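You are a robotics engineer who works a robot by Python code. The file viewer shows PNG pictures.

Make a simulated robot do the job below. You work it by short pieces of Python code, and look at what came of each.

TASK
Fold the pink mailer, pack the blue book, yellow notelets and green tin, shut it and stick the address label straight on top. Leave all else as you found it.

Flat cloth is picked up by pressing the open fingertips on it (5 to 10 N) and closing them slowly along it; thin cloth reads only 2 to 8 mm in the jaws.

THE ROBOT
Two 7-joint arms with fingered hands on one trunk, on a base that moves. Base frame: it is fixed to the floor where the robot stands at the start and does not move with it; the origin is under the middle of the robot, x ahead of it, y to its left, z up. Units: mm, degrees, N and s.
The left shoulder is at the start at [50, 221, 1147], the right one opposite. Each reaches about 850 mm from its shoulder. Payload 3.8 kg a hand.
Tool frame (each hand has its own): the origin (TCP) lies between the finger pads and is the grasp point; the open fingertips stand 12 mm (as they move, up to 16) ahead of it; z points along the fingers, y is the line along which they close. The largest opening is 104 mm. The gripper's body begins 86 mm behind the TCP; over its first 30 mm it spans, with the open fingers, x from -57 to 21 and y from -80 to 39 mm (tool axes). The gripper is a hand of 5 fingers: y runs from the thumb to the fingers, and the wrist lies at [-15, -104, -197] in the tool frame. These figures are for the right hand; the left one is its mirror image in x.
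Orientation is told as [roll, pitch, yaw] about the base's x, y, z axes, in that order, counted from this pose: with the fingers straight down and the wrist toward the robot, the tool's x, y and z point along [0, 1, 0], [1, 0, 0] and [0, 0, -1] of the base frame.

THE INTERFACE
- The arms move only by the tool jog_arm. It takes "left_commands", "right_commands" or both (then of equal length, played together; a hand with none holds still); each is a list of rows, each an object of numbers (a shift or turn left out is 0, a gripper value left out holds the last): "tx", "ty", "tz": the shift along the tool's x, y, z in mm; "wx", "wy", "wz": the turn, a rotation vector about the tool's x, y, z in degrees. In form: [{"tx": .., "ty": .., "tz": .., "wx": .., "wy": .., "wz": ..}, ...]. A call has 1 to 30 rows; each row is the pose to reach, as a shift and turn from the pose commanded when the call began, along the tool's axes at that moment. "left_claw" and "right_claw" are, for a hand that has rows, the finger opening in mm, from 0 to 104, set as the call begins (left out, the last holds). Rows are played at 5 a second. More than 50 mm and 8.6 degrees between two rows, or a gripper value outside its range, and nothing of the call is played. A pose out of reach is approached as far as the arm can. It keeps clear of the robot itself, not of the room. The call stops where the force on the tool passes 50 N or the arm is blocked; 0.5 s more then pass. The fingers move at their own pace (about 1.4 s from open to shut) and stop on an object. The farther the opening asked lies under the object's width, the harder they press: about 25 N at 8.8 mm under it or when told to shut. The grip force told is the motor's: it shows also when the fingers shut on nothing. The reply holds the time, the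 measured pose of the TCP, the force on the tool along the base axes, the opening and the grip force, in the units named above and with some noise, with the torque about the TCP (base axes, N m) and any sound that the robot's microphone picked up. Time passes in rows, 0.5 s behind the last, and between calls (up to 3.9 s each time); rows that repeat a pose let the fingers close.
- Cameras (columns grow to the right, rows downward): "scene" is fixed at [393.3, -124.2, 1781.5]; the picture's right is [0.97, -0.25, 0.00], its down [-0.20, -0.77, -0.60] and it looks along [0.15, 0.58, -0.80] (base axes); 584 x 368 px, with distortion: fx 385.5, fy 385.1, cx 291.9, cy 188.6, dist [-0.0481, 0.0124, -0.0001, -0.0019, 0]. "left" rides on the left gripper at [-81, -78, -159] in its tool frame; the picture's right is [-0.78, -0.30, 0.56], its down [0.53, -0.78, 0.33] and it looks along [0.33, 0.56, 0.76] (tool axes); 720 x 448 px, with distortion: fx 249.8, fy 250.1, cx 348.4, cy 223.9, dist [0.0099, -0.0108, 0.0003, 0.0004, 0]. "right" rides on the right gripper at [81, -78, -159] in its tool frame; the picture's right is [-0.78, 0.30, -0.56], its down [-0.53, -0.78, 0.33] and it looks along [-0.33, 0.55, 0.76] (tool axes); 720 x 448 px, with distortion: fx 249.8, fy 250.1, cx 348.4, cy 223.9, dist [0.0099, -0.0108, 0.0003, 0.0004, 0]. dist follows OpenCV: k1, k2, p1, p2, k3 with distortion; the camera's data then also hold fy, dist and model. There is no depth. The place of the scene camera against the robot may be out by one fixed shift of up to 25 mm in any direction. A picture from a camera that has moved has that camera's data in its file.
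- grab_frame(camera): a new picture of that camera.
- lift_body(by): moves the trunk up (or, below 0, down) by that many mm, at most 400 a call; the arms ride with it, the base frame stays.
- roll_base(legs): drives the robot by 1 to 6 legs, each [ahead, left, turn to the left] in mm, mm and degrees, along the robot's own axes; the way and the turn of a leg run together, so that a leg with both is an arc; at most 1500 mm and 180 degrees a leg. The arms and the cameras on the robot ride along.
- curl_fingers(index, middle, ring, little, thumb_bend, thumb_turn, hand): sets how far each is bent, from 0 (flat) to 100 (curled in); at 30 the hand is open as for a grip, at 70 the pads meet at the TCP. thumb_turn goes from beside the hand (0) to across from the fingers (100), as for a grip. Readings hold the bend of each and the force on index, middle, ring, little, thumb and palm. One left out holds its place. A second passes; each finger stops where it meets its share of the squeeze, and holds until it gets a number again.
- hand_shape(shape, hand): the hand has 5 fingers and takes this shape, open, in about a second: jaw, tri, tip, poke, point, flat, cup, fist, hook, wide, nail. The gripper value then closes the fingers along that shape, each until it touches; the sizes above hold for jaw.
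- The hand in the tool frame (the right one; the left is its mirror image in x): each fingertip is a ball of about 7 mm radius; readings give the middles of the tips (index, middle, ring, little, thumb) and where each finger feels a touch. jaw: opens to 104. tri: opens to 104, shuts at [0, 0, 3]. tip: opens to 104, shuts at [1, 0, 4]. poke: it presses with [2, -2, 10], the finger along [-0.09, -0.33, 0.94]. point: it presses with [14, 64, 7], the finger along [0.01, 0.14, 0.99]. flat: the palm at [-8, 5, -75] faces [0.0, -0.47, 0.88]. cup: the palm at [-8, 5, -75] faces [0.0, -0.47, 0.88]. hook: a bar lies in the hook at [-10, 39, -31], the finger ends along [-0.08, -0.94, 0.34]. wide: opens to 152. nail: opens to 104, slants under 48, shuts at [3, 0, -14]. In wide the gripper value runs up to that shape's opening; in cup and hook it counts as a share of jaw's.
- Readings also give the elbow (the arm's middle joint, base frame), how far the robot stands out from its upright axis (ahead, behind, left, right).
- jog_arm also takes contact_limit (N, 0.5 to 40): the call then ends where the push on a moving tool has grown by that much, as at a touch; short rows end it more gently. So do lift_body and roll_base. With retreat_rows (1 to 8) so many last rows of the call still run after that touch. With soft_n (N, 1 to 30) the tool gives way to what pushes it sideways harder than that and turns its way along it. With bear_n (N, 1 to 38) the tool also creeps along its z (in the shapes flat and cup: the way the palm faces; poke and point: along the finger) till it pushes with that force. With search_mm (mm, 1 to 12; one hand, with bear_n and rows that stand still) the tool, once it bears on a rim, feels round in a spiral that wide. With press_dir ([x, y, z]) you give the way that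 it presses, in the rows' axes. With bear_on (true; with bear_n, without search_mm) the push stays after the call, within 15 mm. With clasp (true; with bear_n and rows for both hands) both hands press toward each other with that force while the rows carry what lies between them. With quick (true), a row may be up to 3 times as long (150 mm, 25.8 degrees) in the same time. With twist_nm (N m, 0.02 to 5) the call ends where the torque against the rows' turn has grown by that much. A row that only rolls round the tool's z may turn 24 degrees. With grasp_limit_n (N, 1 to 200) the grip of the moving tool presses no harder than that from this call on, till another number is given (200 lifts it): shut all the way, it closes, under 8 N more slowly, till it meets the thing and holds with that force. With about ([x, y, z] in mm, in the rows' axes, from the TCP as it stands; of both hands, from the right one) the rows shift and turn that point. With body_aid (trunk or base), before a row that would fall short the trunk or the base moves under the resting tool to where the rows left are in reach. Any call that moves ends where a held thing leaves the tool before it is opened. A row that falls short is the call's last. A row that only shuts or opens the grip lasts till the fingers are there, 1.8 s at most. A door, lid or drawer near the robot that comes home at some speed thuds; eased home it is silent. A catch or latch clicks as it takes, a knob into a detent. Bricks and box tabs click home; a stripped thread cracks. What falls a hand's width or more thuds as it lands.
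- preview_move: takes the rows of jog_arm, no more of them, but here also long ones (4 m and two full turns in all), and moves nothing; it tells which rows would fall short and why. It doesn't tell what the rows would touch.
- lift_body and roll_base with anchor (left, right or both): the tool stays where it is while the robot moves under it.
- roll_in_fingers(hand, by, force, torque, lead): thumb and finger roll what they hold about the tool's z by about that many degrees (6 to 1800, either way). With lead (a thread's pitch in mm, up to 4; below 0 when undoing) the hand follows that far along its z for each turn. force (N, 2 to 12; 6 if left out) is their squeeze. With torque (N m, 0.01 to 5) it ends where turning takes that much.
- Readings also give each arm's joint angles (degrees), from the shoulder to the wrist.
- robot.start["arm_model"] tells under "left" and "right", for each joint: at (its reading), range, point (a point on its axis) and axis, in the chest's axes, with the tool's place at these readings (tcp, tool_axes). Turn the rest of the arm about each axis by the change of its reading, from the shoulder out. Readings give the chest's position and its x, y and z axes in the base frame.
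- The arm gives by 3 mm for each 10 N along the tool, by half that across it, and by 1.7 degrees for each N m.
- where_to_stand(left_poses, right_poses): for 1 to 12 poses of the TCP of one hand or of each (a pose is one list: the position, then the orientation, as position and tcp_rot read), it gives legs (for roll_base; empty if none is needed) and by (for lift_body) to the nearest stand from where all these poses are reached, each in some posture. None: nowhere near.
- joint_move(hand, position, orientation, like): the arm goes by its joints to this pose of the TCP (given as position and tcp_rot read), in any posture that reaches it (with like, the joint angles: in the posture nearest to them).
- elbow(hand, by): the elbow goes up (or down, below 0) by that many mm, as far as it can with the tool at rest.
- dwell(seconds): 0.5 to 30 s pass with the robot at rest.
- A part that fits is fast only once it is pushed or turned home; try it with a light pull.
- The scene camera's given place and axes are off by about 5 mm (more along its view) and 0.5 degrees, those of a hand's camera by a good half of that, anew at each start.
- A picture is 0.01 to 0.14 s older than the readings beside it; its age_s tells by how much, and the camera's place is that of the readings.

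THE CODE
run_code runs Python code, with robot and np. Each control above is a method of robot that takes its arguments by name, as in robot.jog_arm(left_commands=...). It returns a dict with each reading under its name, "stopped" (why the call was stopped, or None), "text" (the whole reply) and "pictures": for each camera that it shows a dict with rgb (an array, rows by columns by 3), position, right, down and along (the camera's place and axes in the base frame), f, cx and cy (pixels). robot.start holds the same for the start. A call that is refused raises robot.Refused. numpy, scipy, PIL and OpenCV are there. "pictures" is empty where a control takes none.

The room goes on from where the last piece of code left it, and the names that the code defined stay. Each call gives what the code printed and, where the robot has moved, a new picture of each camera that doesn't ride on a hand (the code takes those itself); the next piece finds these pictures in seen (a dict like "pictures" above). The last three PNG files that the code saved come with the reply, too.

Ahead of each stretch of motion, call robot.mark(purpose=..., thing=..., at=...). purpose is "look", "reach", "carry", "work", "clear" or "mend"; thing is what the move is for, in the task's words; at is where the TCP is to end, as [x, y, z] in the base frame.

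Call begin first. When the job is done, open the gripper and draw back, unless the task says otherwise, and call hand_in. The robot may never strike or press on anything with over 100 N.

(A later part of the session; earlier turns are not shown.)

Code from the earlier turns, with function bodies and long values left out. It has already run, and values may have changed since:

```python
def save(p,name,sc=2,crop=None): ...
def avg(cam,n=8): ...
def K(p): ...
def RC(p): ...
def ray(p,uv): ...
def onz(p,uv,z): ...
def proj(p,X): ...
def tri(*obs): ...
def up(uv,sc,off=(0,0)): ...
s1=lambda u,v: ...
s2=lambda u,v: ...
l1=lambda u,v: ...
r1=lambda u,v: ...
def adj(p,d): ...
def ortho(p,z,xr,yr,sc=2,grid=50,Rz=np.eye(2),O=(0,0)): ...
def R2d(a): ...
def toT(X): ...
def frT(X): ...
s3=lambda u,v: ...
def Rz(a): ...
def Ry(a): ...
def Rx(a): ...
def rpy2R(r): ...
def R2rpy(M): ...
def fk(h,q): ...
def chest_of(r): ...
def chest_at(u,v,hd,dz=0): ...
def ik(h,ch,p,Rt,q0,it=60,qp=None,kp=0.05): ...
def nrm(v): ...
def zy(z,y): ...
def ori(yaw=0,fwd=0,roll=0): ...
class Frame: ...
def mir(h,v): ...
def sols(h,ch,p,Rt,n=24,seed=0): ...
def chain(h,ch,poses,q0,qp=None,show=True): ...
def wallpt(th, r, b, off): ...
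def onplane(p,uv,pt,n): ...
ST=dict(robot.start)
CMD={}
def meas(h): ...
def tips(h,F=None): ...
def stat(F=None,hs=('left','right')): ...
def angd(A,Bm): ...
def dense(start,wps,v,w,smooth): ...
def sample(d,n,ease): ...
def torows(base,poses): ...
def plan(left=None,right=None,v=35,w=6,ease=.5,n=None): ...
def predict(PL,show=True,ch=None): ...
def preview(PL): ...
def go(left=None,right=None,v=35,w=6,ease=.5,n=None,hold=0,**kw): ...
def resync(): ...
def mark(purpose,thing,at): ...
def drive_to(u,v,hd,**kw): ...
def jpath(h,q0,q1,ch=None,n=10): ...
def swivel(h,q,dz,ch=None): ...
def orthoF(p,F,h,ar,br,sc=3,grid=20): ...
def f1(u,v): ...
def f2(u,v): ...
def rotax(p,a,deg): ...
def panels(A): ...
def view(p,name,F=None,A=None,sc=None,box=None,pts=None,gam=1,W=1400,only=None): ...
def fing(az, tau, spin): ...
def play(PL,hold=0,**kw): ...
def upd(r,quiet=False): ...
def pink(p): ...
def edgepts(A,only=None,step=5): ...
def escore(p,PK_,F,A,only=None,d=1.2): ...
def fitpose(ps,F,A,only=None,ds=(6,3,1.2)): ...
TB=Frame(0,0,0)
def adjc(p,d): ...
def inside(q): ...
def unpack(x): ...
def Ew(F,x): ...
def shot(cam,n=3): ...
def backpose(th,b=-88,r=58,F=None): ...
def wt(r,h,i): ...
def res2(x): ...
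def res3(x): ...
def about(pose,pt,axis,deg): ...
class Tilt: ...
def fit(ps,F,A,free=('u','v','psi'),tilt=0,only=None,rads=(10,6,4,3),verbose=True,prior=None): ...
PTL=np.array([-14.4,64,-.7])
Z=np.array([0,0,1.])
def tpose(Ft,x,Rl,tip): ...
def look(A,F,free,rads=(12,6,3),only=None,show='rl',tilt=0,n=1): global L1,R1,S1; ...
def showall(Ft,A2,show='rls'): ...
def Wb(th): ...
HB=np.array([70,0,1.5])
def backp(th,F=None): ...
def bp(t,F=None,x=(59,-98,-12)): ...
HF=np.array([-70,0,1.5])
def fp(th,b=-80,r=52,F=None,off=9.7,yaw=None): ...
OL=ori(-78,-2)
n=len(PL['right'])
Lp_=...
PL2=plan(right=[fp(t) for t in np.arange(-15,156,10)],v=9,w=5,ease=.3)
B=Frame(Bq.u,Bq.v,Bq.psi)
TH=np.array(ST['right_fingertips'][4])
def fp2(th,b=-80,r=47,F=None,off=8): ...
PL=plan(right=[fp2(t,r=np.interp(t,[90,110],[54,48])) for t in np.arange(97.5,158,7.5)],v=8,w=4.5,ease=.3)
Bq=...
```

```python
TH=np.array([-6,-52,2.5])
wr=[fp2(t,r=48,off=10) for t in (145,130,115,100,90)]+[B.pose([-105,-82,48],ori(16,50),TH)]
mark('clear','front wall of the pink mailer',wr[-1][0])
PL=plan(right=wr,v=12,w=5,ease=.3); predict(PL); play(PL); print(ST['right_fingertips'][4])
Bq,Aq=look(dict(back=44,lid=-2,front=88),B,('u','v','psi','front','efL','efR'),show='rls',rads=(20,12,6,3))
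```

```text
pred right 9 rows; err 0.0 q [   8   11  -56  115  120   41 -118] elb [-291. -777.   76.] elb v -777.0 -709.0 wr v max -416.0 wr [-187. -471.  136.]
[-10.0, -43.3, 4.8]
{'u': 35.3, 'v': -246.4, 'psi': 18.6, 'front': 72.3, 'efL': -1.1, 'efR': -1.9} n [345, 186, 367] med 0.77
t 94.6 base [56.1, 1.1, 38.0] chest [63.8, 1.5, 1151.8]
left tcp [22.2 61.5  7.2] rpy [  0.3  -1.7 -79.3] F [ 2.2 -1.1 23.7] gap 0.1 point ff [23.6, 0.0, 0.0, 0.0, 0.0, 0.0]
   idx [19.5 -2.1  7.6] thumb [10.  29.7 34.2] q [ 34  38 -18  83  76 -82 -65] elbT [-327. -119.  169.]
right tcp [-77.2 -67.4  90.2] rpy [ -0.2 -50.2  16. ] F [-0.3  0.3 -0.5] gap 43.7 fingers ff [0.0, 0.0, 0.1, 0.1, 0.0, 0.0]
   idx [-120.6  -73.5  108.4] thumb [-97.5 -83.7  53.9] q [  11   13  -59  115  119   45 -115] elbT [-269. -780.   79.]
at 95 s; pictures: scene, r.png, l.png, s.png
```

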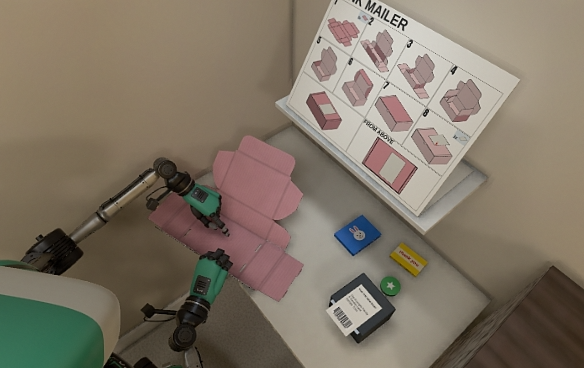

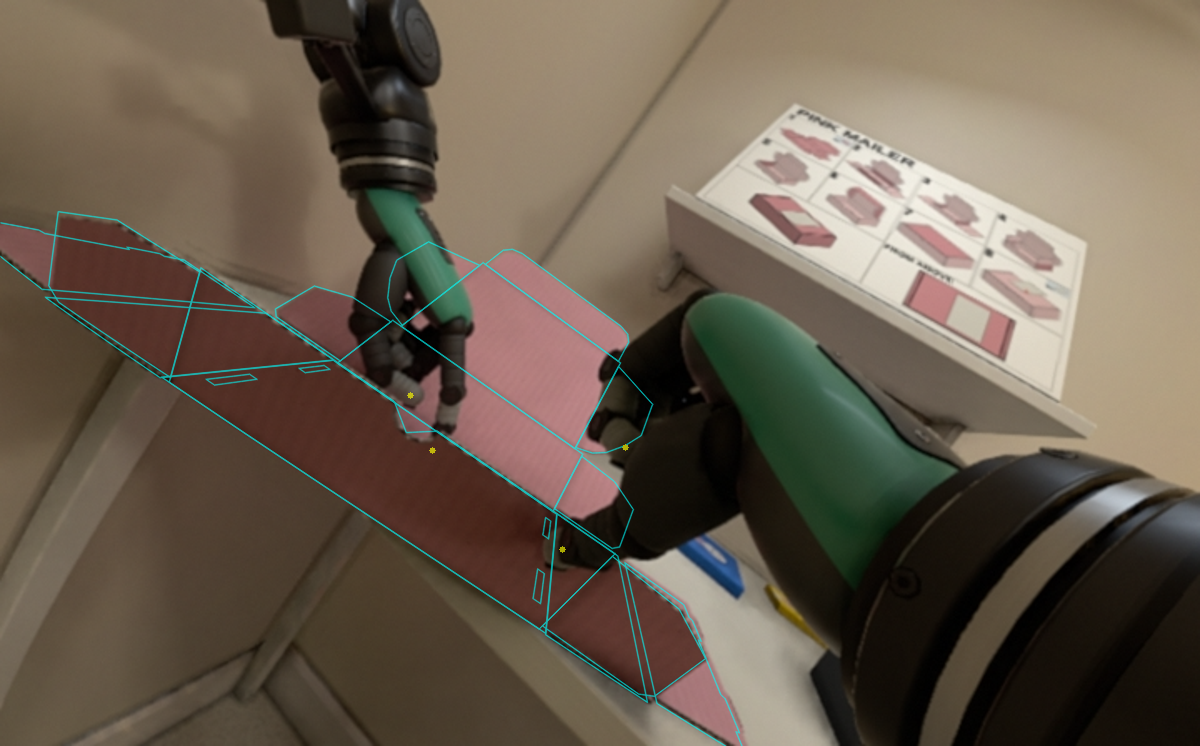

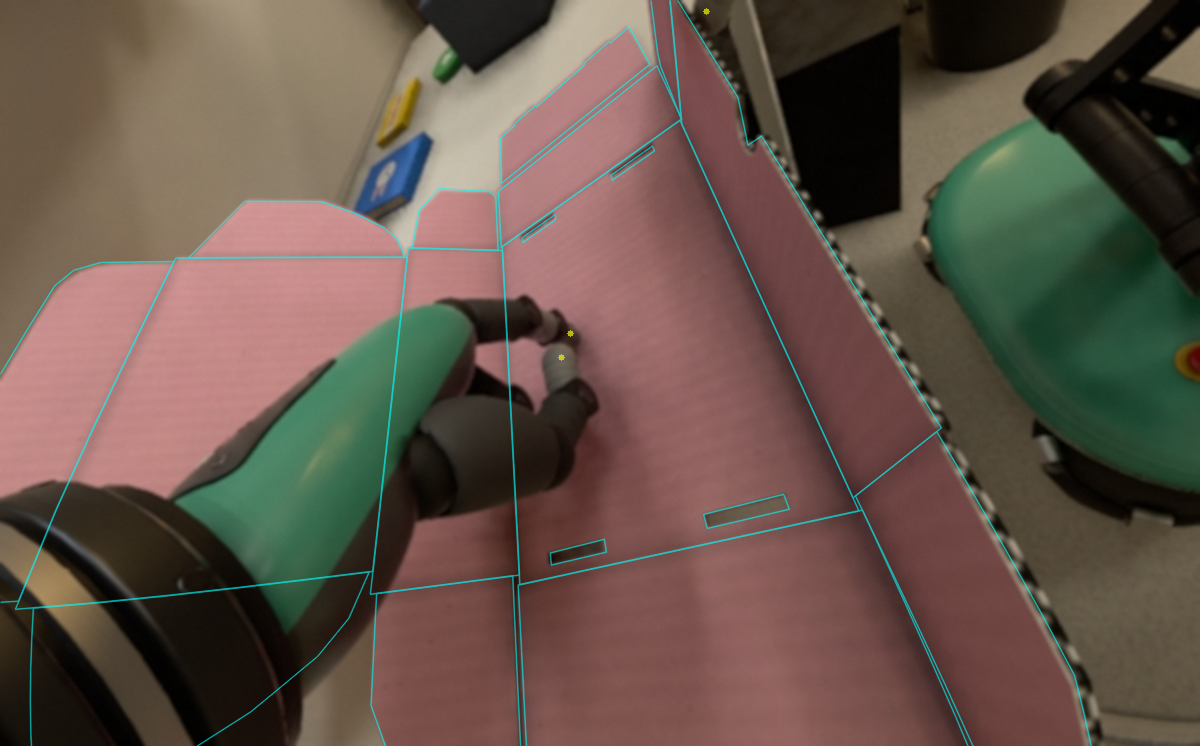

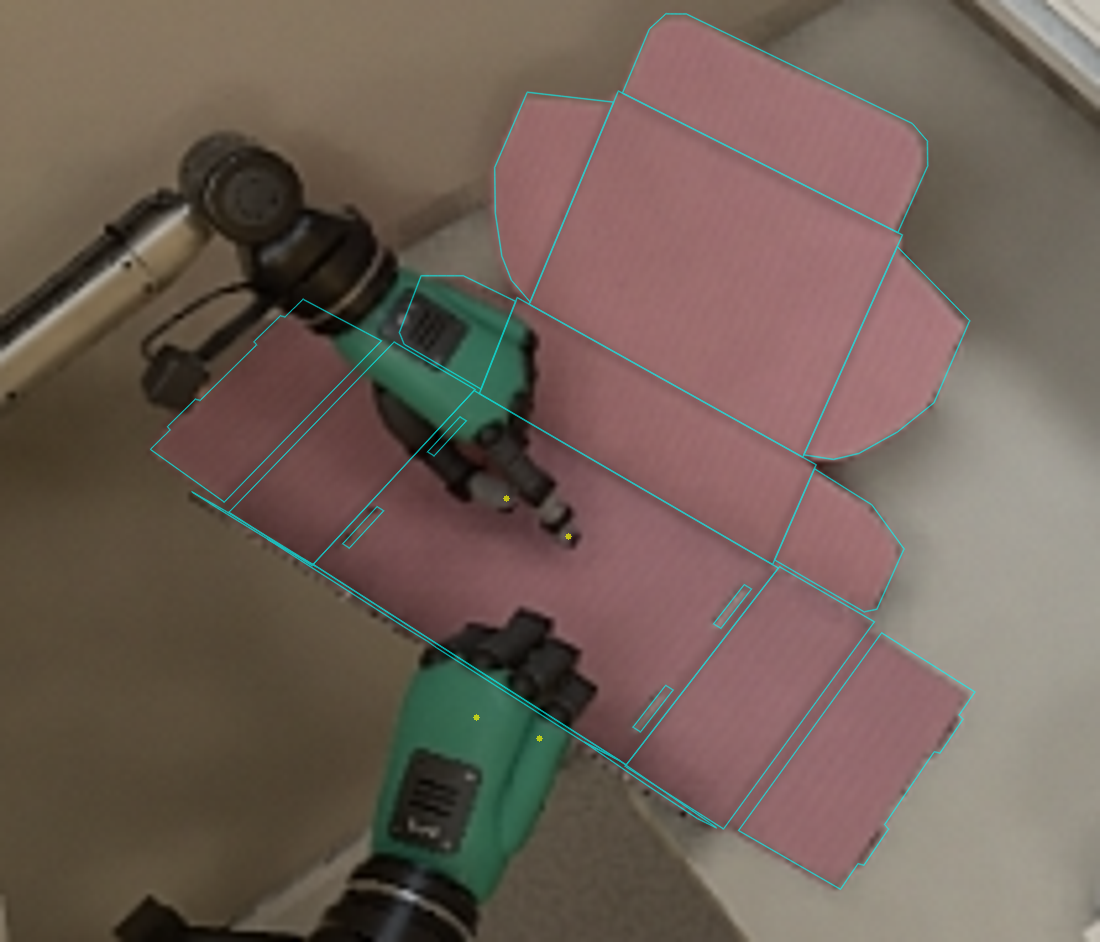

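```python
B=Frame(35.3,-246.4,18.6); BN=Frame(48,-325,0); PT=np.array([14.4,64,-.7])
def lp(th,F,b=-131,r=160,off=9):
    t=np.clip((th-45)/104,0,1); return F.pose(HB+Wb(th)@[r,b,-off],fing(10-20*t,25+33*t,60+85*t),PT)
pre=BN.pose(HB+Wb(45)@[160,-205,-16],fing(10,25,60),PT)
ch=chest_of(ST); q,e,ps=ik('right',ch,*pre,[40,15,-35,95,40,-85,80],60); print(q.round(),e,TB.inv(ps[3]).round())
back=B.pose([-125,-105,85],ori(22,45),TH); q1=chain('right',ch,[('back',back)],ST['right_joint angles'])[0][0]
def jpath(h,q0,q1,ch=None,n=10,pts=((0,-60,2),(0,64,0),(-50,30,-60))):
    ch=ch or chest_of(ST)
    for t in np.linspace(0,1,n+1):
        q=np.array(q0)*(1-t)+np.array(q1)*t; p,Rm,ps,_=fk(h,q); P_=ps@ch[1].T+ch[0]
        print(round(t,1),'pts',[TB.inv(ch[1]@(p+Rm@mir(h,k))+ch[0]).round() for k in pts],'wr',TB.inv(P_[5]).round(),'elb',TB.inv(P_[3]).round())
jpath('right',q1,q)
chain('right',ch,[(str(t),lp(t,BN)) for t in (45,70,95,120,149)],q); qpre=q
def fpinch(F,d=0): return F.pose(HF+(44+d)*np.array([-np.cos(np.radians(72)),0,np.sin(np.radians(72))])+[0,40,0],ori(0,16))
chain('left',ch,[('up',B.pose([10,10,100],ori(-60,5),PTL)),('pre',fpinch(B,50)),('pinch',fpinch(B)),('moved',fpinch(BN)),('up',fpinch(BN,50)),('hold',BN.pose([12,200,10],ori(-6,3),PTL))],ST['left_joint angles']);
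```

```text
[ 28.  28. -12. 101.  58. -66.  69.] (np.float64(3.492650420769153e-08), np.float64(0.0)) [-166. -853.  133.]
back       [  14   20  -57  128  142   49 -130] err 0/0 elb [-248. -815.   88.] wr [-179. -509.  189.]
0.0 pts [array([ -58., -385.,   80.]), array([   7., -329.,  169.]), array([ -11., -410.,  187.])] wr [-179. -509.  189.] elb [-248. -815.   88.]
0.1 pts [array([ -23., -367.,  116.]), array([  40., -337.,  219.]), array([  22., -420.,  214.])] wr [-146. -516.  184.] elb [-238. -818.   91.]
0.2 pts [array([  -2., -356.,  151.]), array([  57., -344.,  259.]), array([  47., -426.,  235.])] wr [-112. -526.  182.] elb [-229. -821.   94.]
0.3 pts [array([   6., -353.,  175.]), array([  66., -349.,  283.]), array([  66., -426.,  248.])] wr [ -79. -539.  182.] elb [-220. -824.   98.]
0.4 pts [array([   8., -358.,  186.]), array([  74., -351.,  291.]), array([  84., -425.,  250.])] wr [ -46. -555.  185.] elb [-211. -828.  102.]
0.5 pts [array([   9., -371.,  185.]), array([  85., -353.,  281.]), array([ 101., -426.,  240.])] wr [ -15. -574.  189.] elb [-203. -832.  107.]
0.6 pts [array([  16., -393.,  177.]), array([ 105., -360.,  257.]), array([ 121., -434.,  217.])] wr [  15. -596.  196.] elb [-195. -836.  112.]
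0.7 pts [array([  30., -420.,  167.]), array([ 134., -378.,  220.]), array([ 144., -455.,  185.])] wr [  43. -621.  205.] elb [-187. -840.  117.]
0.8 pts [array([  53., -452.,  158.]), array([ 169., -411.,  177.]), array([ 166., -492.,  150.])] wr [  69. -648.  215.] elb [-179. -844.  122.]
0.9 pts [array([  85., -487.,  152.]), array([ 205., -464.,  133.]), array([ 184., -545.,  117.])] wr [  91. -678.  227.] elb [-172. -848.  128.]
1.0 pts [array([ 125., -527.,  147.]), array([ 236., -536.,   92.]), array([ 194., -610.,   93.])] wr [ 111. -709.  240.] elb [-166. -853.  133.]
45         [ 33  21 -20  99  48 -66  76] err 0/0 elb [-148. -811.  130.] wr [ 106. -635.  245.]
70         [ 23  28 -21 118  38 -60  73] err 0/0 elb [-186. -850.  121.] wr [  26. -636.  255.]
95         [ 13  35 -23 131  29 -52  65] err 0/0 elb [-226. -894.  125.] wr [ -46. -645.  244.]
120        [  2  44 -26 139  21 -41  55] err 0/0 elb [-259. -939.  148.] wr [ -99. -660.  218.]
149        [ -2  55 -32 139  15 -29  42] err 0/0 elb [-263. -975.  184.] wr [-127. -675.  176.]
up         [ 22  46  -5 106  76 -78 -37] err 0/0 elb [-390. -100.  177.] wr [-78. -89. 281.]
pre        [-11  15  -3 144  -2 -73  19] err 19/19 elb [-496. -263.   92.] wr [-205. -271.  244.]
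pinch      [-16  15  -3 140  -4 -64  20] err 0/1 elb [-520. -272.   98.] wr [-208. -270.  204.]
moved      [-11  23  -7 137  12 -60  10] err 0/0 elb [-501. -227.  103.] wr [-190. -270.  204.]
up         [ -9  21  -4 144  15 -70   8] err 4/4 elb [-492. -236.   98.] wr [-202. -269.  250.]
hold       [  8  35   6 105  48 -67 -16] err 0/0 elb [-429. -148.  132.] wr [-114.  -77.  197.]
at 95 s; pictures: none, as the robot has not moved
```

```python
pre=BN.pose(HB+Wb(45)@[165,-185,-14]+[0,0,18],fing(10,28,60),PT)
q,e,ps=ik('right',ch,*pre,[34,20,-20,98,46,-70,76],60); print(q.round(),e)
def fpinch(F,d=0): return F.pose([-81,35,44+d],ori(0,6))
mark('clear','front wall of the pink mailer',back[0])
PL=plan(right=[back],left=[(CMD['left'][0]+Z*30,CMD['left'][1]),B.pose([15,0,105],ori(-55,0),PTL)],v=22); predict(PL)
if preview(PL):
    play(PL)
    mark('reach','lid of the pink mailer',pre[0])
    upd(robot.joint_move(hand='right',position=[float(z) for z in pre[0]],orientation=[float(z) for z in R2rpy(pre[1])],like=[float(z) for z in q])); CMD['right']=meas('right')
    mark('reach','front wall of the pink mailer',fpinch(B)[0])
    upd(robot.hand_shape(shape='jaw',hand='left'))
    PL=plan(left=[B.pose([-70,40,100],ori(-15,4)),fpinch(B,42),fpinch(B,0)],v=22); predict(PL)
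    if preview(PL): play(PL,left_claw=56)
    Bq,Aq=look(dict(back=44,lid=-2,front=72),B,('u','v','psi','front'),show='ls')
```

```text
[ 33.  25. -14. 102.  52. -72.  73.] (np.float64(1.289194744797817e-05), np.float64(0.0))
pred left 6 rows; err 0.0 q [ 26  46  -9 109  69 -82 -26] elb [-375.  -99.  181.] elb v -120.0 -99.0 wr v max -82.0 wr [ -69. -118.  302.]
pred right 6 rows; err 0.0 q [  15   21  -58  128  142   49 -129] elb [-244. -816.   89.] elb v -816.0 -788.0 wr v max -475.0 wr [-179. -509.  189.]
preview: ['every row is in reach']
  left off 8.2 mm 0.3 deg, force 0.9
  right off 2.0 mm 0.3 deg, force 1.2
pred left 12 rows; err 0.0 q [ -3  37 -12 138   8 -79  39] elb [-470. -157.  129.] elb v -157.0 -100.0 wr v max -128.0 wr [-175. -265.  229.]
preview: ['every row is in reach']
  left off 4.7 mm 0.4 deg, force 0.7
{'u': 30.1, 'v': -245.5, 'psi': 18.2, 'front': 73.5} n [226, 250, 376] med 0.69
t 105.0 base [56.1, 1.1, 38.0] chest [64.4, 4.6, 1151.3]
left tcp [-72.2  30.4  43.2] rpy [-0.1 -6.3  0.7] F [0.5 0.5 0.1] gap 56.1 jaw ff [0.0, 0.1, 0.1, 0.0, 0.1, 0.1]
   idx [-37.2  24.8  43.7] thumb [-108.2   29.1   36.8] q [ -2  36 -12 137   7 -78  39] elbT [-469. -161.  126.]
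right tcp [  59.4 -299.2  143.2] rpy [ 58.5  26.2 -23.1] F [0.3 0.2 0.6] gap 43.7 fingers ff [0.0, 0.1, 0.0, 0.0, 0.1, 0.1]
   idx [  45.8 -331.7  175. ] thumb [  18.7 -283.1  152.4] q [ 37  37 -24 102  60 -63  79] elbT [-136. -876.  168.]
at 105 s; pictures: scene, l.png, s.png
```

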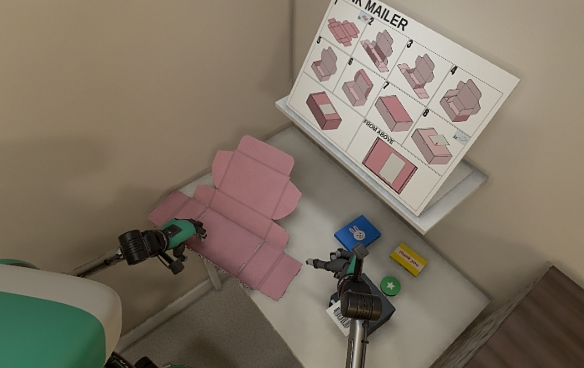

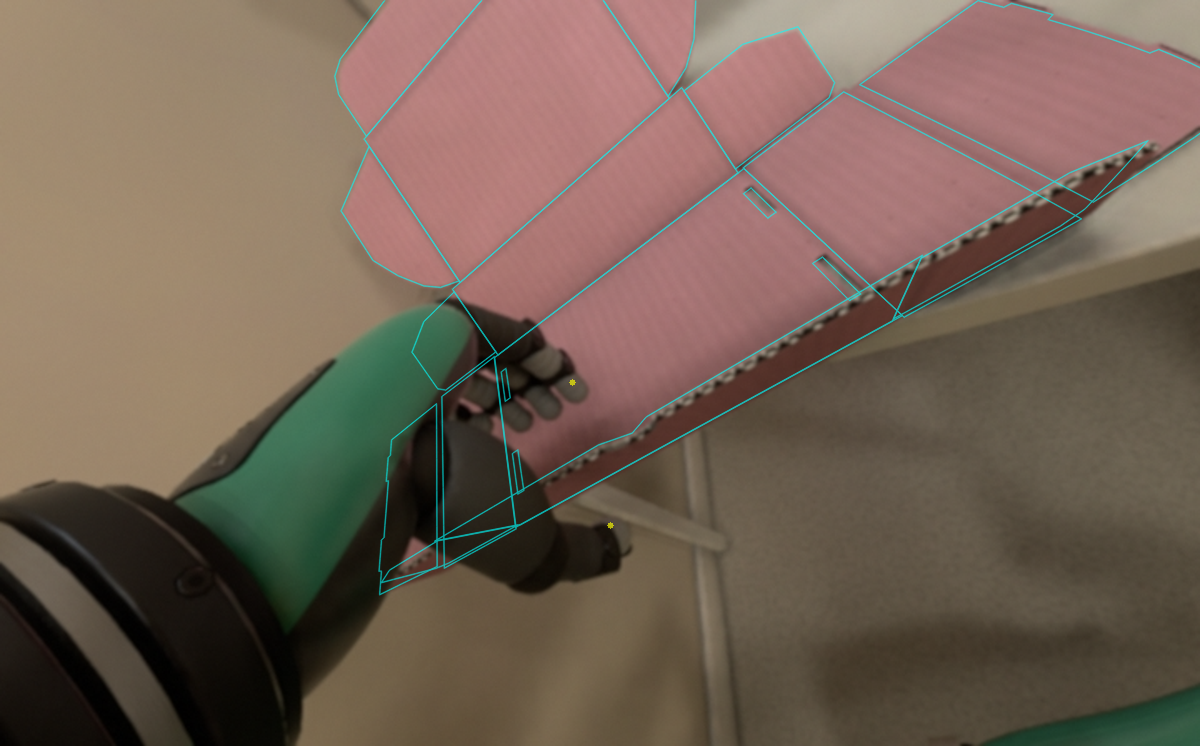

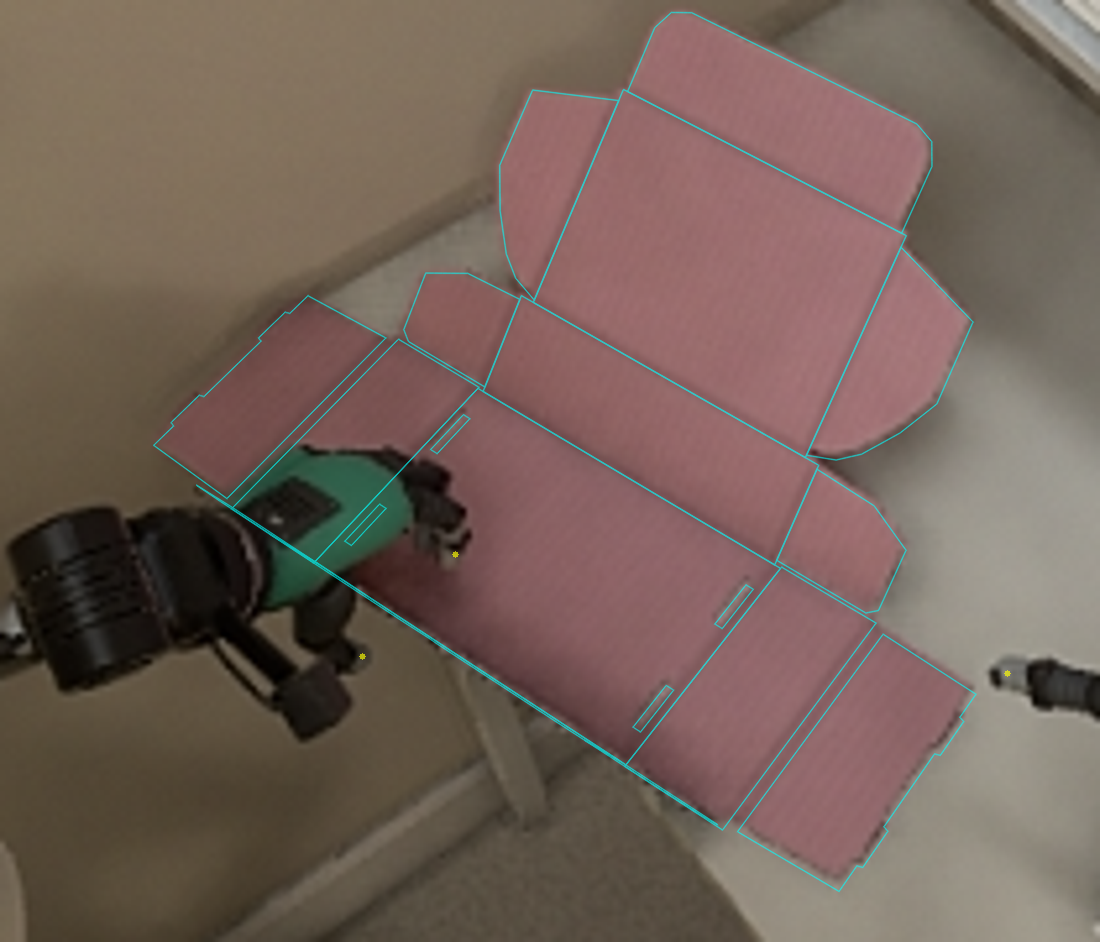

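```python
B=Frame(Bq.u,Bq.v,Bq.psi); mark('reach','front wall of the pink mailer',B.p([-78,31,43]))
go(left=[B.pose([-78,31,43],ori(0,8))],n=2,hold=4,left_claw=0,grasp_limit_n=14)
Bq,Aq=look(dict(back=44,lid=-2,front=78),B,('u','v','psi','front'),show=''); print(ST['left_gripper_force'],ST['left_fingertips'])
B=Frame(Bq.u,Bq.v,Bq.psi); pl,Rl=CMD['left']; rel=(B.inv(pl),B.R.T@Rl)
def carry(F0,F1,rel,n=6): return [Frame(F0.u+(F1.u-F0.u)*t,F0.v+(F1.v-F0.v)*t,F0.psi+(F1.psi-F0.psi)*t).pose(*rel) for t in np.linspace(0,1,n+1)[1:]]
wp=carry(B,BN,rel); mark('carry','pink mailer',wp[-1][0])
PL=plan(left=wp,v=10,w=2.2); predict(PL)
if preview(PL):
    play(PL); Bq,Aq=look(dict(back=44,lid=-2,front=80),BN,('u','v','psi','front'),show='rs',rads=(20,12,6,3))
```

```text
{'u': 30.2, 'v': -245.6, 'psi': 18.2, 'front': 72.8} n [238, 273, 361] med 0.77
t 106.7 base [56.1, 1.1, 38.0] chest [64.3, 4.6, 1151.3]
left tcp [-79.1  30.5  43. ] rpy [-0.1 -7.8 -0.1] F [ 0.6 -0.2 -0.8] gap 13.0 jaw ff [0.0, 0.1, 0.0, 0.0, 0.0, 0.1]
   idx [-66.3  24.   41.5] thumb [-95.2  29.8  37.4] q [ -5  37 -12 139   6 -76  39] elbT [-483. -158.  132.]
right tcp [  58.9 -299.1  143.2] rpy [ 58.5  26.2 -23.1] F [ 0.5  1.  -0.8] gap 43.7 fingers ff [0.1, 0.0, 0.1, 0.1, 0.0, 0.0]
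   idx [  45.3 -331.6  175. ] thumb [  18.2 -283.   152.4] q [ 37  37 -24 102  60 -63  79] elbT [-136. -876.  168.]
0.0 [[-6.4, 12.5, 3.2], [10.8, 11.4, 3.8], [27.9, 9.9, 1.0], [42.6, 13.4, -11.9], [-0.7, -16.7, 3.4]]
pred left 9 rows; err 0.0 q [  3  39 -19 135  16 -70  28] elb [-449. -147.  132.] elb v -158.0 -147.0 wr v max -268.0 wr [-161. -279.  224.]
preview: ['every row is in reach']
  left off 3.2 mm 0.6 deg, force 2.3
{'u': 47.4, 'v': -315.7, 'psi': 6.7, 'front': 73.3} n [208, 266, 365] med 0.80
t 109.2 base [56.1, 1.1, 38.0] chest [64.3, 4.7, 1151.3]
left tcp [-76.1  29.4  45.2] rpy [-0.2 -7.5 -6.9] F [0.3 1.7 1.5] gap 0.2 jaw ff [12.9, 1.9, 0.9, 0.1, 15.2, 0.0]
   idx [-73.8  23.2  42.6] thumb [-85.6  30.2  40.8] q [  3  38 -19 135  17 -71  27] elbT [-450. -147.  133.]
right tcp [ 108.6 -209.6  143.2] rpy [ 58.5  26.2 -11.6] F [-0.3  0.4 -0.2] gap 43.7 fingers ff [0.0, 0.0, 0.0, 0.0, 0.1, 0.1]
   idx [ 101.8 -244.1  175. ] thumb [  65.6 -201.9  152.4] q [ 37  37 -24 102  60 -63  79] elbT [-136. -876.  168.]
at 109 s; pictures: scene, r.png, s.png
```

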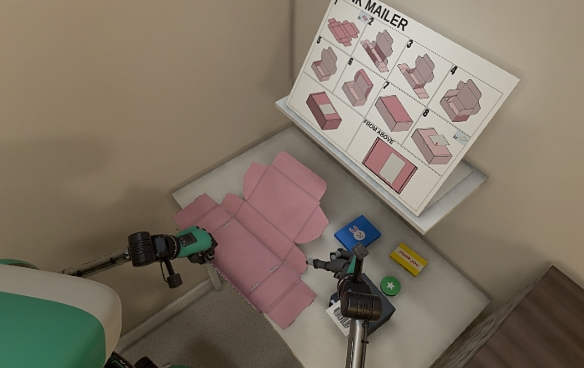

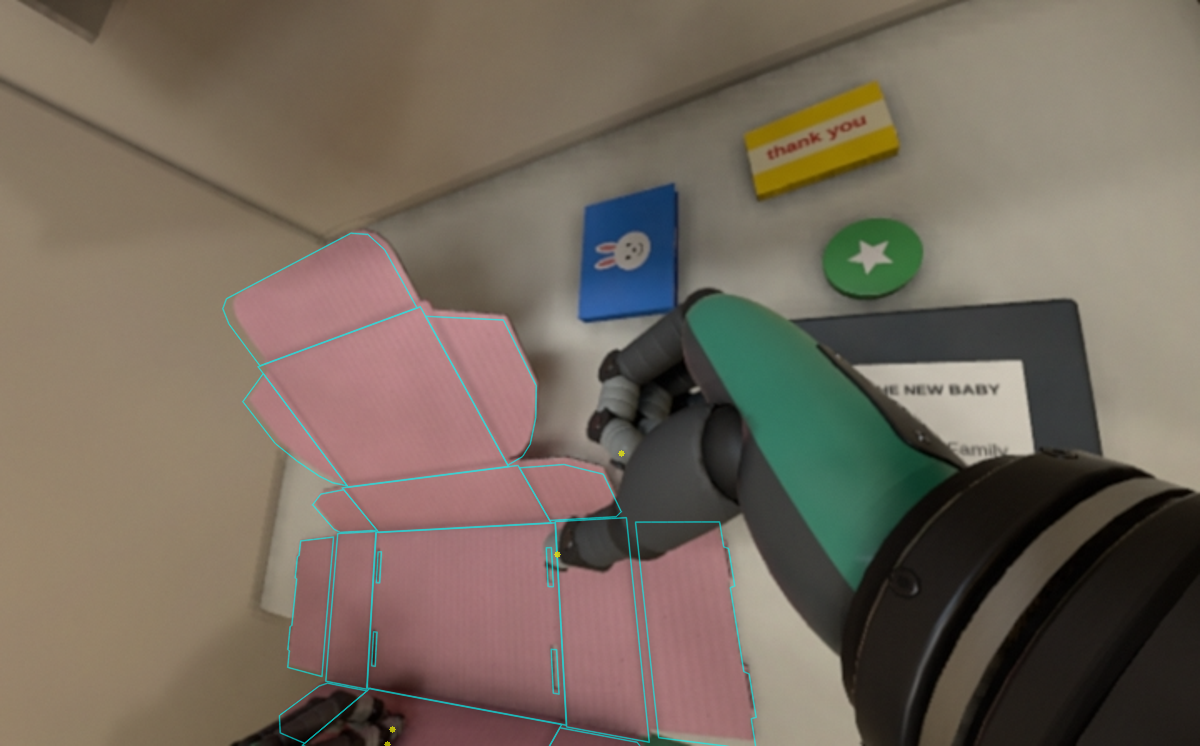

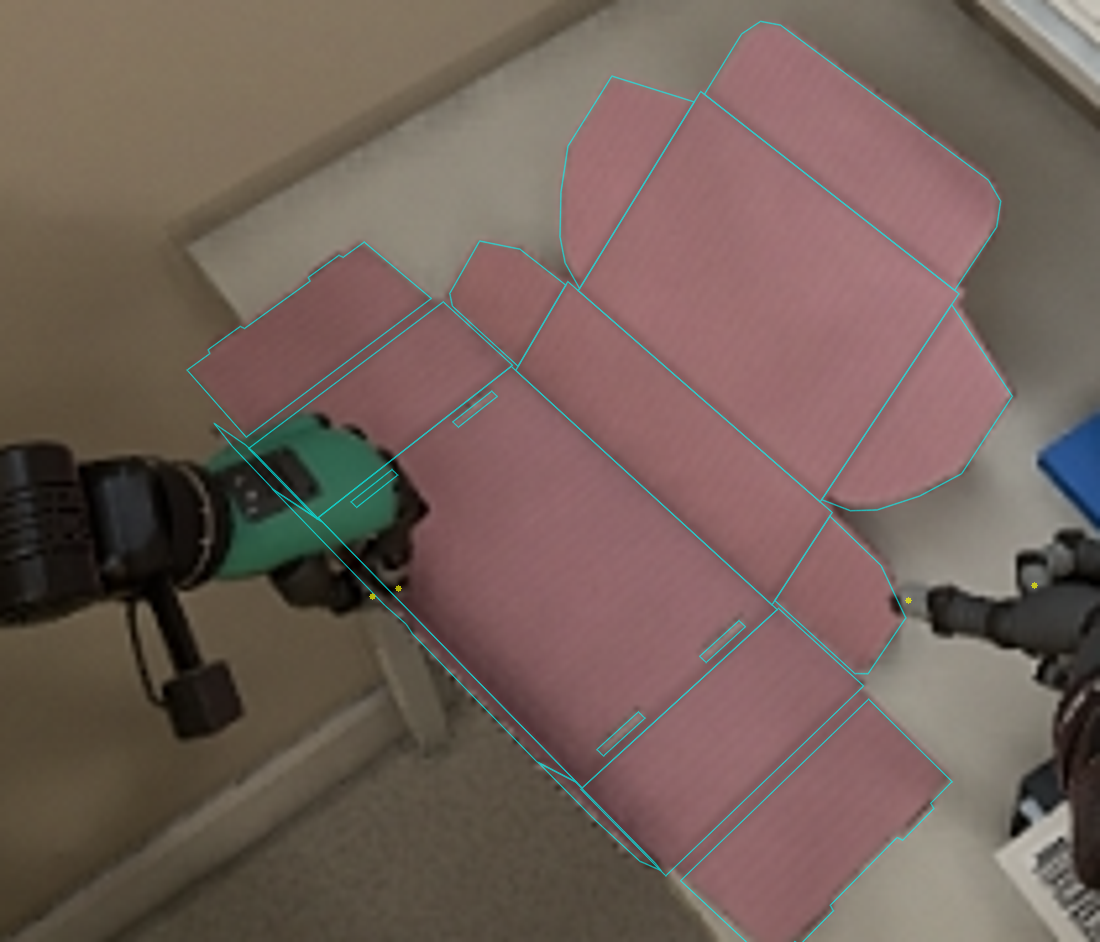

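```python
B=Frame(Bq.u,Bq.v,Bq.psi); pl,Rl=meas('left'); rel=(B.inv(pl)-[0,0,1.5],B.R.T@Rl); CMD['left']=meas('left')
wp=carry(B,Frame(49,-326,-2.5),rel,3); mark('carry','pink mailer',wp[-1][0])
go(left=wp,v=6,w=2,hold=1); Bq,Aq=look(dict(back=44,lid=-2,front=75),Frame(49,-326,-1),('u','v','psi','front'),show='s',rads=(12,6,3))
```

```text
{'u': 50.6, 'v': -319.0, 'psi': 3.9, 'front': 74.3} n [191, 230, 361] med 0.85
t 110.5 base [56.1, 1.1, 38.0] chest [63.9, 4.2, 1151.3]
left tcp [-74.8  32.   44. ] rpy [ -0.1  -8.  -13.1] F [-1.8 -0.2  4.5] gap 0.2 jaw ff [14.9, 0.9, 0.1, 0.0, 15.6, 0.0]
   idx [-73.1  25.5  41.4] thumb [-83.7  33.   40.3] q [  4  43 -17 133  28 -65  19] elbT [-444. -127.  145.]
right tcp [ 117.5 -202.3  142.8] rpy [58.5 26.2 -8.8] F [-0.2  0.1  0.5] gap 43.7 fingers ff [0.1, 0.0, 0.1, 0.0, 0.0, 0.0]
   idx [ 112.3 -237.2  174.6] thumb [  74.1 -196.7  152. ] q [ 37  37 -24 102  60 -63  79] elbT [-136. -876.  168.]
at 110 s; pictures: scene, s.png
```

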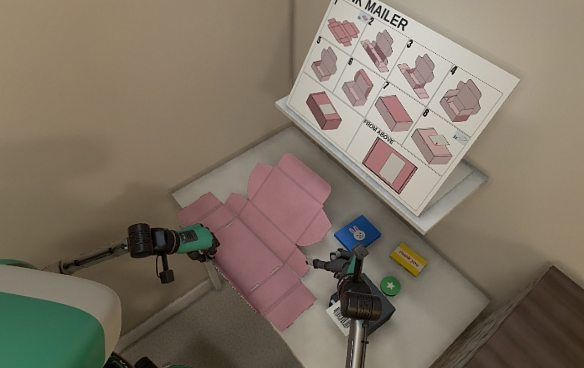

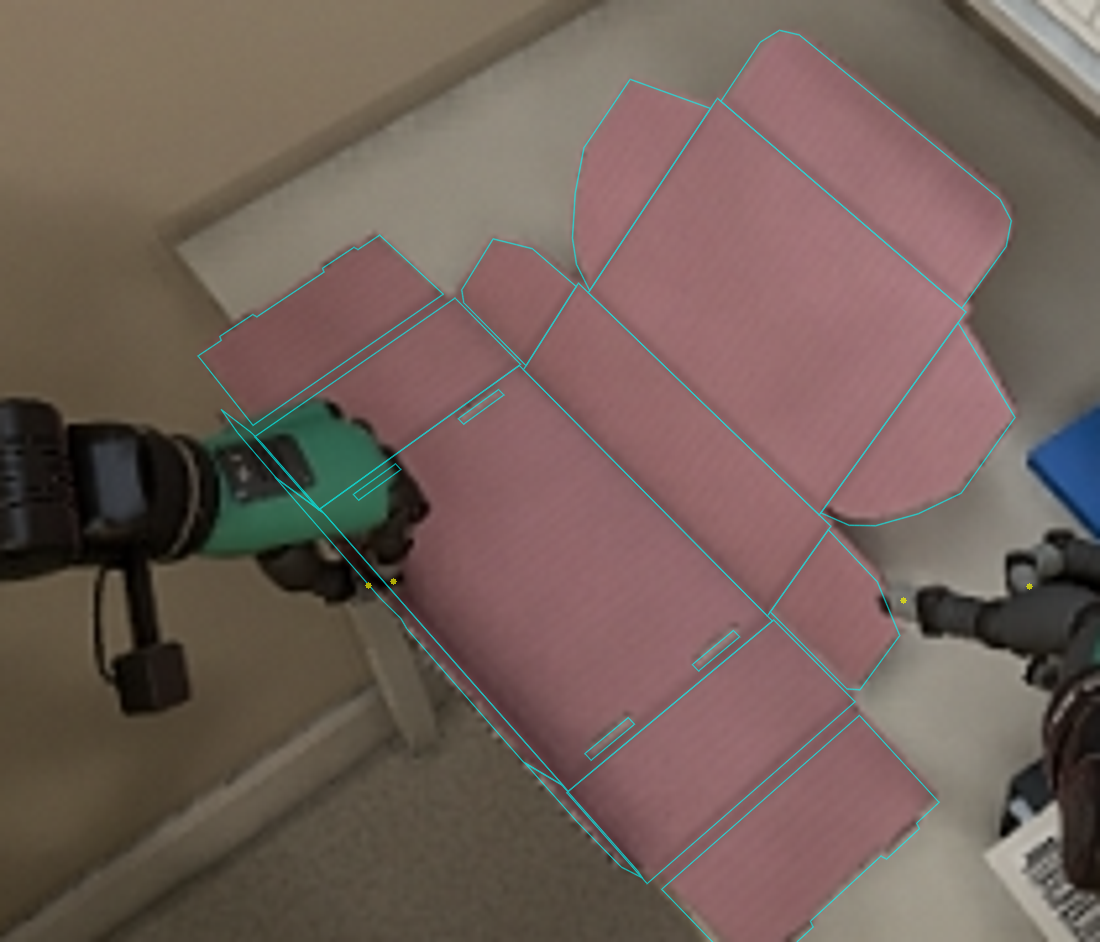

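```python
pl,Rl=CMD['left']; wp=[(pl+Z*1.6+TB.R@[-3,0,0],Rz(-3)@Rl),(pl+Z*1.6+TB.R@[-11,0,0],Rz(-7)@Rl)]
mark('carry','pink mailer',wp[-1][0]); go(left=wp,v=4,w=2,hold=1); Bq,Aq=look(dict(back=44,lid=-2,front=75),Frame(40,-322,1),('u','v','psi','front'),show='',rads=(12,6,3))
```

```text
left off 1.5 mm 0.4 deg, force 2.6
{'u': 39.7, 'v': -328.6, 'psi': -3.8, 'front': 72.3} n [188, 258, 329] med 0.87
t 111.5 base [56.2, 1.1, 38.0] chest [64.3, 4.6, 1151.3]
left tcp [-77.9  31.6  45.1] rpy [  0.1  -7.6 -12.5] F [0.9 0.7 2.3] gap 0.2 jaw ff [15.1, 1.1, 0.0, 0.1, 14.8, 0.0]
   idx [-74.6  24.6  41.8] thumb [-86.9  32.6  41.5] q [  3  47 -16 133  36 -61  12] elbT [-454. -112.  161.]
right tcp [ 154.1 -174.3  142.6] rpy [58.5 26.2 -1.1] F [ 0.1 -0.  -0.2] gap 43.7 fingers ff [0.1, 0.1, 0.1, 0.1, 0.0, 0.0]
   idx [ 153.7 -209.5  174.4] thumb [ 110.4 -174.6  151.8] q [ 37  37 -24 102  60 -63  79] elbT [-136. -876.  168.]
at 112 s; pictures: scene
```

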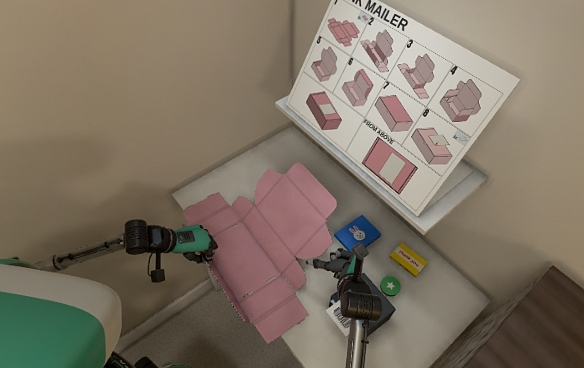

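```python
B=Frame(Bq.u,Bq.v,Bq.psi); OL=ori(-2,3)
mark('clear','front wall of the pink mailer',B.p([-78,45,95]))
PL={'left':[CMD['left']]*2+plan(left=[B.pose([-80,40,70],ori(-12,7)),B.pose([-70,80,100],ori(-8,5))],v=18)['left']}; predict(PL); play(PL,left_claw=60,grasp_limit_n=200)
mark('reach','left panel of the pink mailer',B.pose([15,200,9],OL,PTL)[0])
upd(robot.hand_shape(shape='point',hand='left')); upd(robot.hand_shape(shape='point',hand='right')); resync()
Bq,Aq=look(dict(back=44,lid=-2,front=72),B,('u','v','psi','back'),show='',rads=(6,3)); B=Frame(Bq.u,Bq.v,Bq.psi)
PL=plan(left=[B.pose([25,170,90],OL,PTL),B.pose([25,198,45],OL,PTL),B.pose([25,200,14],OL,PTL)],right=[lp(42,B,b=-170,off=14),lp(42,B,b=-131,off=16)],v=20); predict(PL)
```

```text
pred left 7 rows; err 0.0 q [ 11  51  -9 132  47 -71  14] elb [-432.  -91.  183.] elb v -112.0 -91.0 wr v max -205.0 wr [-141. -205.  287.]
  left off 2.2 mm 0.3 deg, force 0.7
{'u': 40.9, 'v': -328.6, 'psi': -3.7, 'back': 40.5} n [246, 337, 310] med 0.85
t 117.9 base [56.1, 1.1, 38.0] chest [64.3, 4.6, 1151.3]
left tcp [-70.8  81.8  99.7] rpy [ 0.1 -5.3 -7.8] F [-0.6 -0.1 -0.5] gap 0.2 point ff [0.0, 0.0, 0.1, 0.0, 0.0, 0.1]
   idx [-10.5  60.  105.8] thumb [-44.5  60.3 129.1] q [ 10  52  -9 132  46 -70  14] elbT [-434.  -89.  185.]
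right tcp [ 152.7 -174.5  142.6] rpy [58.5 26.2 -1.2] F [-0.3  0.6 -1.1] gap 0.0 point ff [0.0, 0.0, 0.0, 0.1, 0.0, 0.0]
   idx [ 217.5 -170.3  124.4] thumb [ 194.7 -188.2  153.5] q [ 37  37 -24 102  60 -63  79] elbT [-136. -876.  168.]
pred left 10 rows; err 0.0 q [ 13  50  -8 104  53 -57  -4] elb [-424.  -93.  180.] elb v -93.0 -82.0 wr v max -84.0 wr [-96. -84. 202.]
pred right 10 rows; err 0.0 q [ 33  32 -27 103  50 -58  87] elb [-148. -854.  146.] elb v -882.0 -854.0 wr v max -642.0 wr [  89. -642.  233.]
at 118 s; pictures: scene
```

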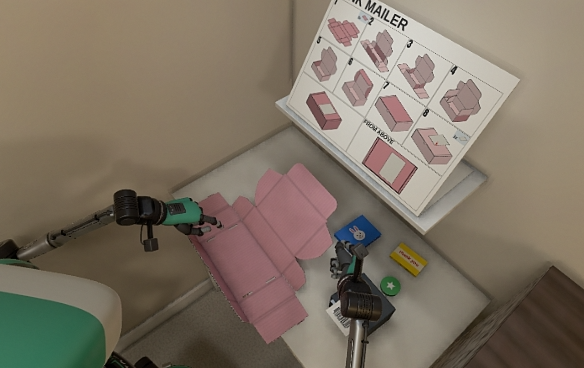

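```python
upd(robot.elbow(hand='left',by=-60)); CMD['left']=meas('left')
PL=plan(left=[B.pose([25,170,90],OL,PTL),B.pose([25,198,45],OL,PTL),B.pose([25,200,13],OL,PTL)],right=[lp(40,B,b=-170,off=16),lp(40,B,b=-131,off=17)],v=20); o=predict(PL)
if o['left'][1][:,1].max()<-110 and preview(PL):
    play(PL); go(left=[B.pose([25,200,5],OL,PTL)],n=1,hold=4,bear_n=18)
    Bq,Aq=look(dict(back=42,lid=-2,front=72),B,('u','v','psi','back'),show='rs',rads=(6,3))
    ch=chest_of(ST); chain('right',ch,[(str(t),lp(t,B)) for t in (45,70,95,120,149)],ST['right_joint angles'])
```

```text
pred left 10 rows; err 0.0 q [ 12  36   2 104  46 -67 -14] elb [-413. -143.  133.] elb v -149.0 -132.0 wr v max -84.0 wr [-96. -84. 201.]
pred right 10 rows; err 0.0 q [ 33  31 -27 102  50 -57  86] elb [-147. -853.  146.] elb v -881.0 -853.0 wr v max -642.0 wr [  93. -642.  228.]
preview: ['every row is in reach']
  left off 2.1 mm 0.5 deg, force 0.8
  right off 2.1 mm 0.5 deg, force 1.2
{'u': 40.8, 'v': -327.3, 'psi': -4.2, 'back': 42.0} n [210, 94, 314] med 0.48
t 122.8 base [56.2, 1.1, 38.0] chest [63.6, 2.8, 1150.7]
left tcp [-35.7 215.    0.3] rpy [ 0.2 -5.4 -1.5] F [-1.9 -0.4 15.5] gap 0.0 point ff [16.6, 0.0, 0.0, 0.0, 0.0, 0.1]
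   idx [ 30.4 199.7   8.4] thumb [ -7.3 196.5  29.7] q [ 10  35   3 103  46 -63 -15] elbT [-417. -147.  129.]
right tcp [ 139.4 -135.4  110.1] rpy [61.5 26.8 -3.6] F [1.2 0.3 0.2] gap 96.1 point ff [0.0, 0.1, 0.1, 0.1, 0.0, 0.0]
   idx [ 200.2 -134.    93.9] thumb [ 178.9 -153.1  120.4] q [ 32  31 -27 103  49 -57  87] elbT [-148. -850.  147.]
45         [ 32  32 -26 106  49 -60  89] err 0/0 elb [-150. -857.  145.] wr [  79. -642.  245.]
70         [ 24  38 -28 124  34 -55  88] err 0/0 elb [-180. -891.  145.] wr [  -1. -638.  255.]
95         [ 15  45 -31 136  19 -50  83] err 0/0 elb [-213. -926.  153.] wr [ -73. -642.  245.]
120        [  6  52 -35 143   5 -43  76] err 0/0 elb [-241. -959.  173.] wr [-127. -653.  218.]
149        [  2  59 -42 142  -5 -33  64] err 0/0 elb [-249. -982.  198.] wr [-156. -667.  176.]
at 123 s; pictures: scene, r.png, s.png
```

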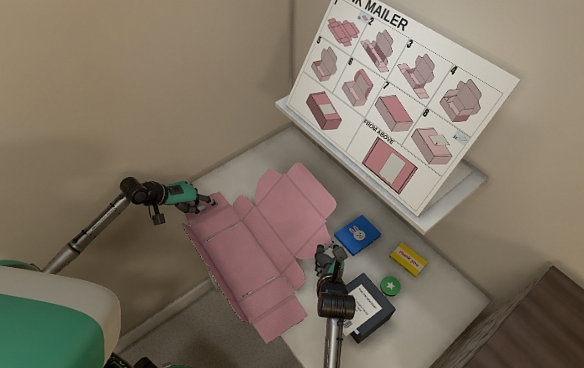

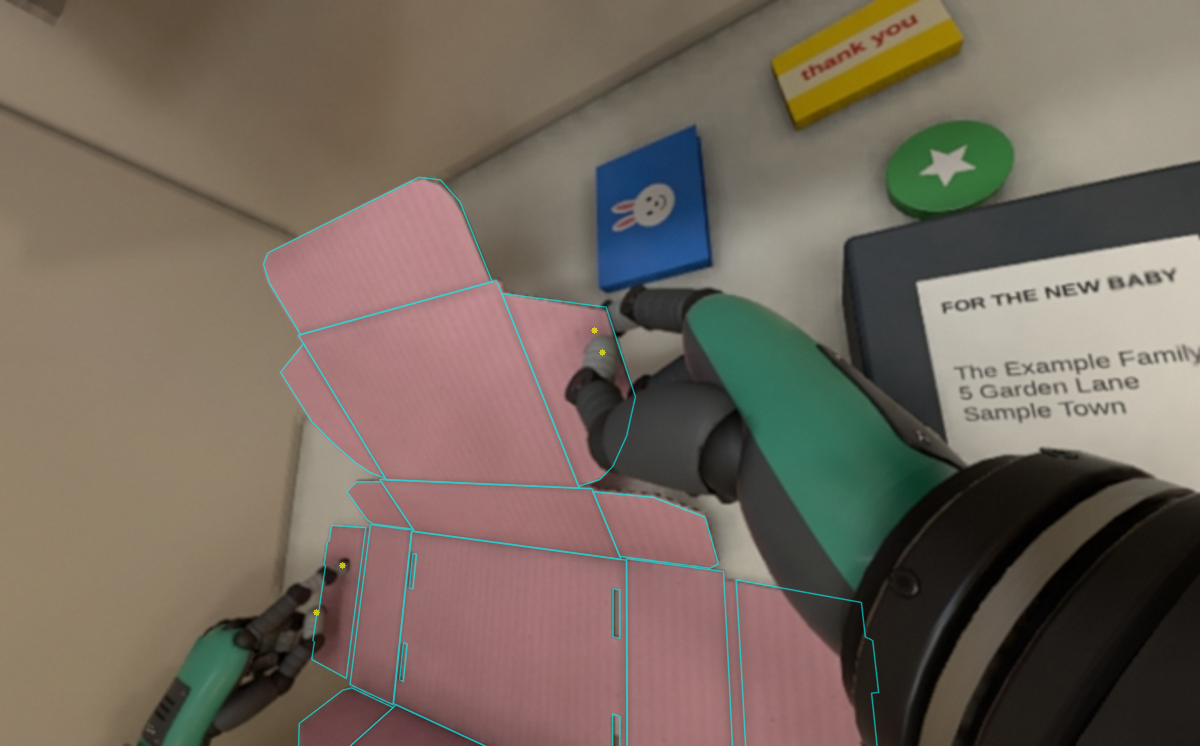

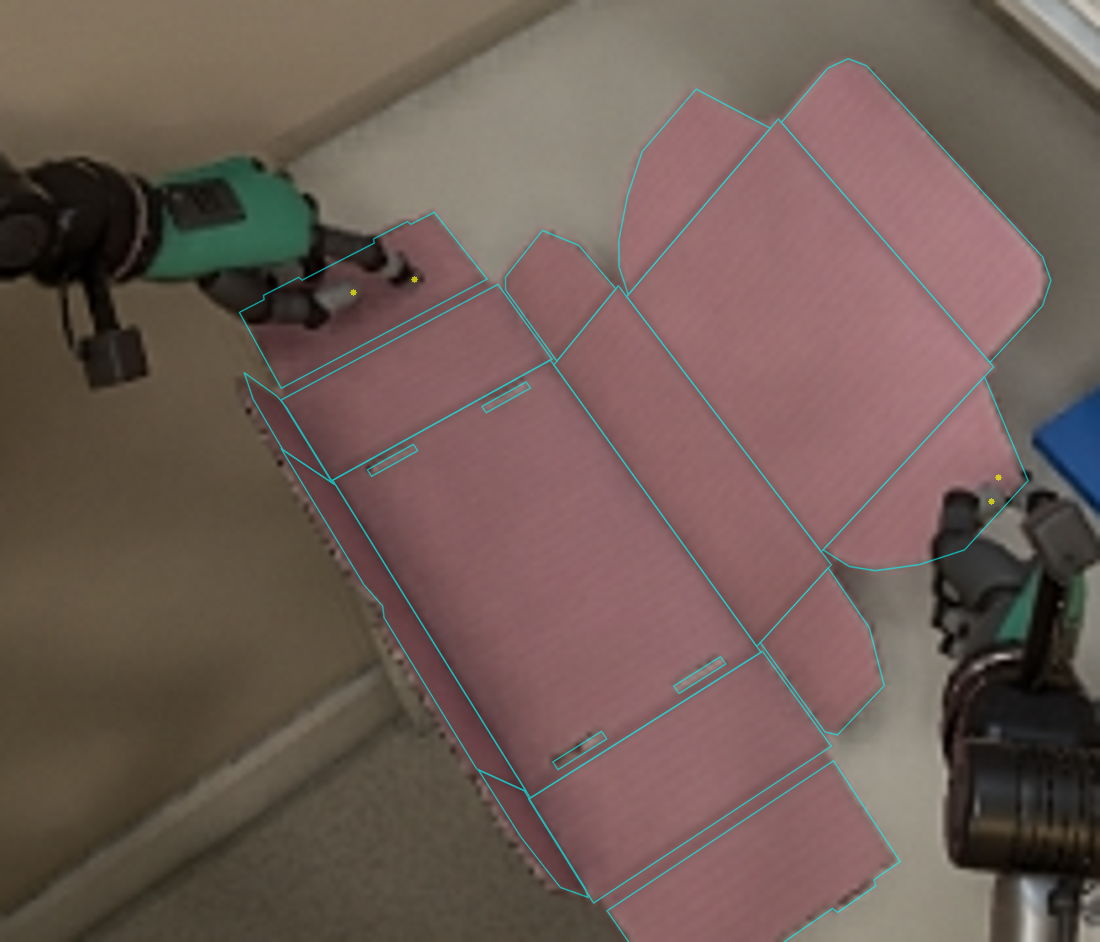

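```python
B=Frame(Bq.u,Bq.v,Bq.psi)
def lp(th,F,b=-129,r=156,off=9):
    t=np.clip((th-45)/104,0,1); return F.pose(HB+Wb(th)@[r,b,-off],fing(10+2*t,25+28*t,60+85*t),PT)
mark('work','back wall of the pink mailer',lp(152,B)[0])
go(left=[CMD['left']],n=1,hold=3,bear_n=29)
PL=plan(right=[lp(t,B) for t in np.arange(47,153,7)],v=20,w=6,ease=.5); predict(PL)
if preview(PL):
    play(PL)
    Bq,Aq=look(dict(back=147,lid=3,front=72),B,('u','v','psi','back','lid'),show='ls',rads=(12,6,3))
```

```text
pred right 17 rows; err 0.0 q [ 51  71 -84 127  63   1  11] elb [-164. -988.  278.] elb v -993.0 -855.0 wr v max -639.0 wr [ -71. -701.  146.]
preview: ['every row is in reach']
  right off 4.7 mm 0.4 deg, force 3.2
{'u': 40.3, 'v': -325.3, 'psi': -4.4, 'back': 136.8, 'lid': 18.9} n [410, 108, 312] med 0.83
t 127.7 base [56.2, 1.1, 38.0] chest [63.8, 3.0, 1151.5]
left tcp [-32.9 213.1   0.6] rpy [ 0.2 -7.3 -1.4] F [-2.1 -0.4 26.6] gap 96.0 point ff [26.4, 0.0, 0.0, 0.0, 0.0, 0.1]
   idx [ 29.  198.    8.2] thumb [ -5.5 194.8  30.9] q [ 10  34   3 103  47 -61 -16] elbT [-419. -151.  129.]
right tcp [ -79.5 -182.4   49.2] rpy [ 23.6 -29.5  60.5] F [2.5 0.4 2. ] gap 0.0 point ff [2.7, 0.0, 0.0, 0.1, 0.0, 0.1]
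   idx [ -63.7 -130.6   85.8] thumb [ -77.8 -169.3   91.7] q [ 43  71 -77 128  58  -1  15] elbT [-169. -991.  272.]
at 128 s; pictures: scene, l.png, s.png
```

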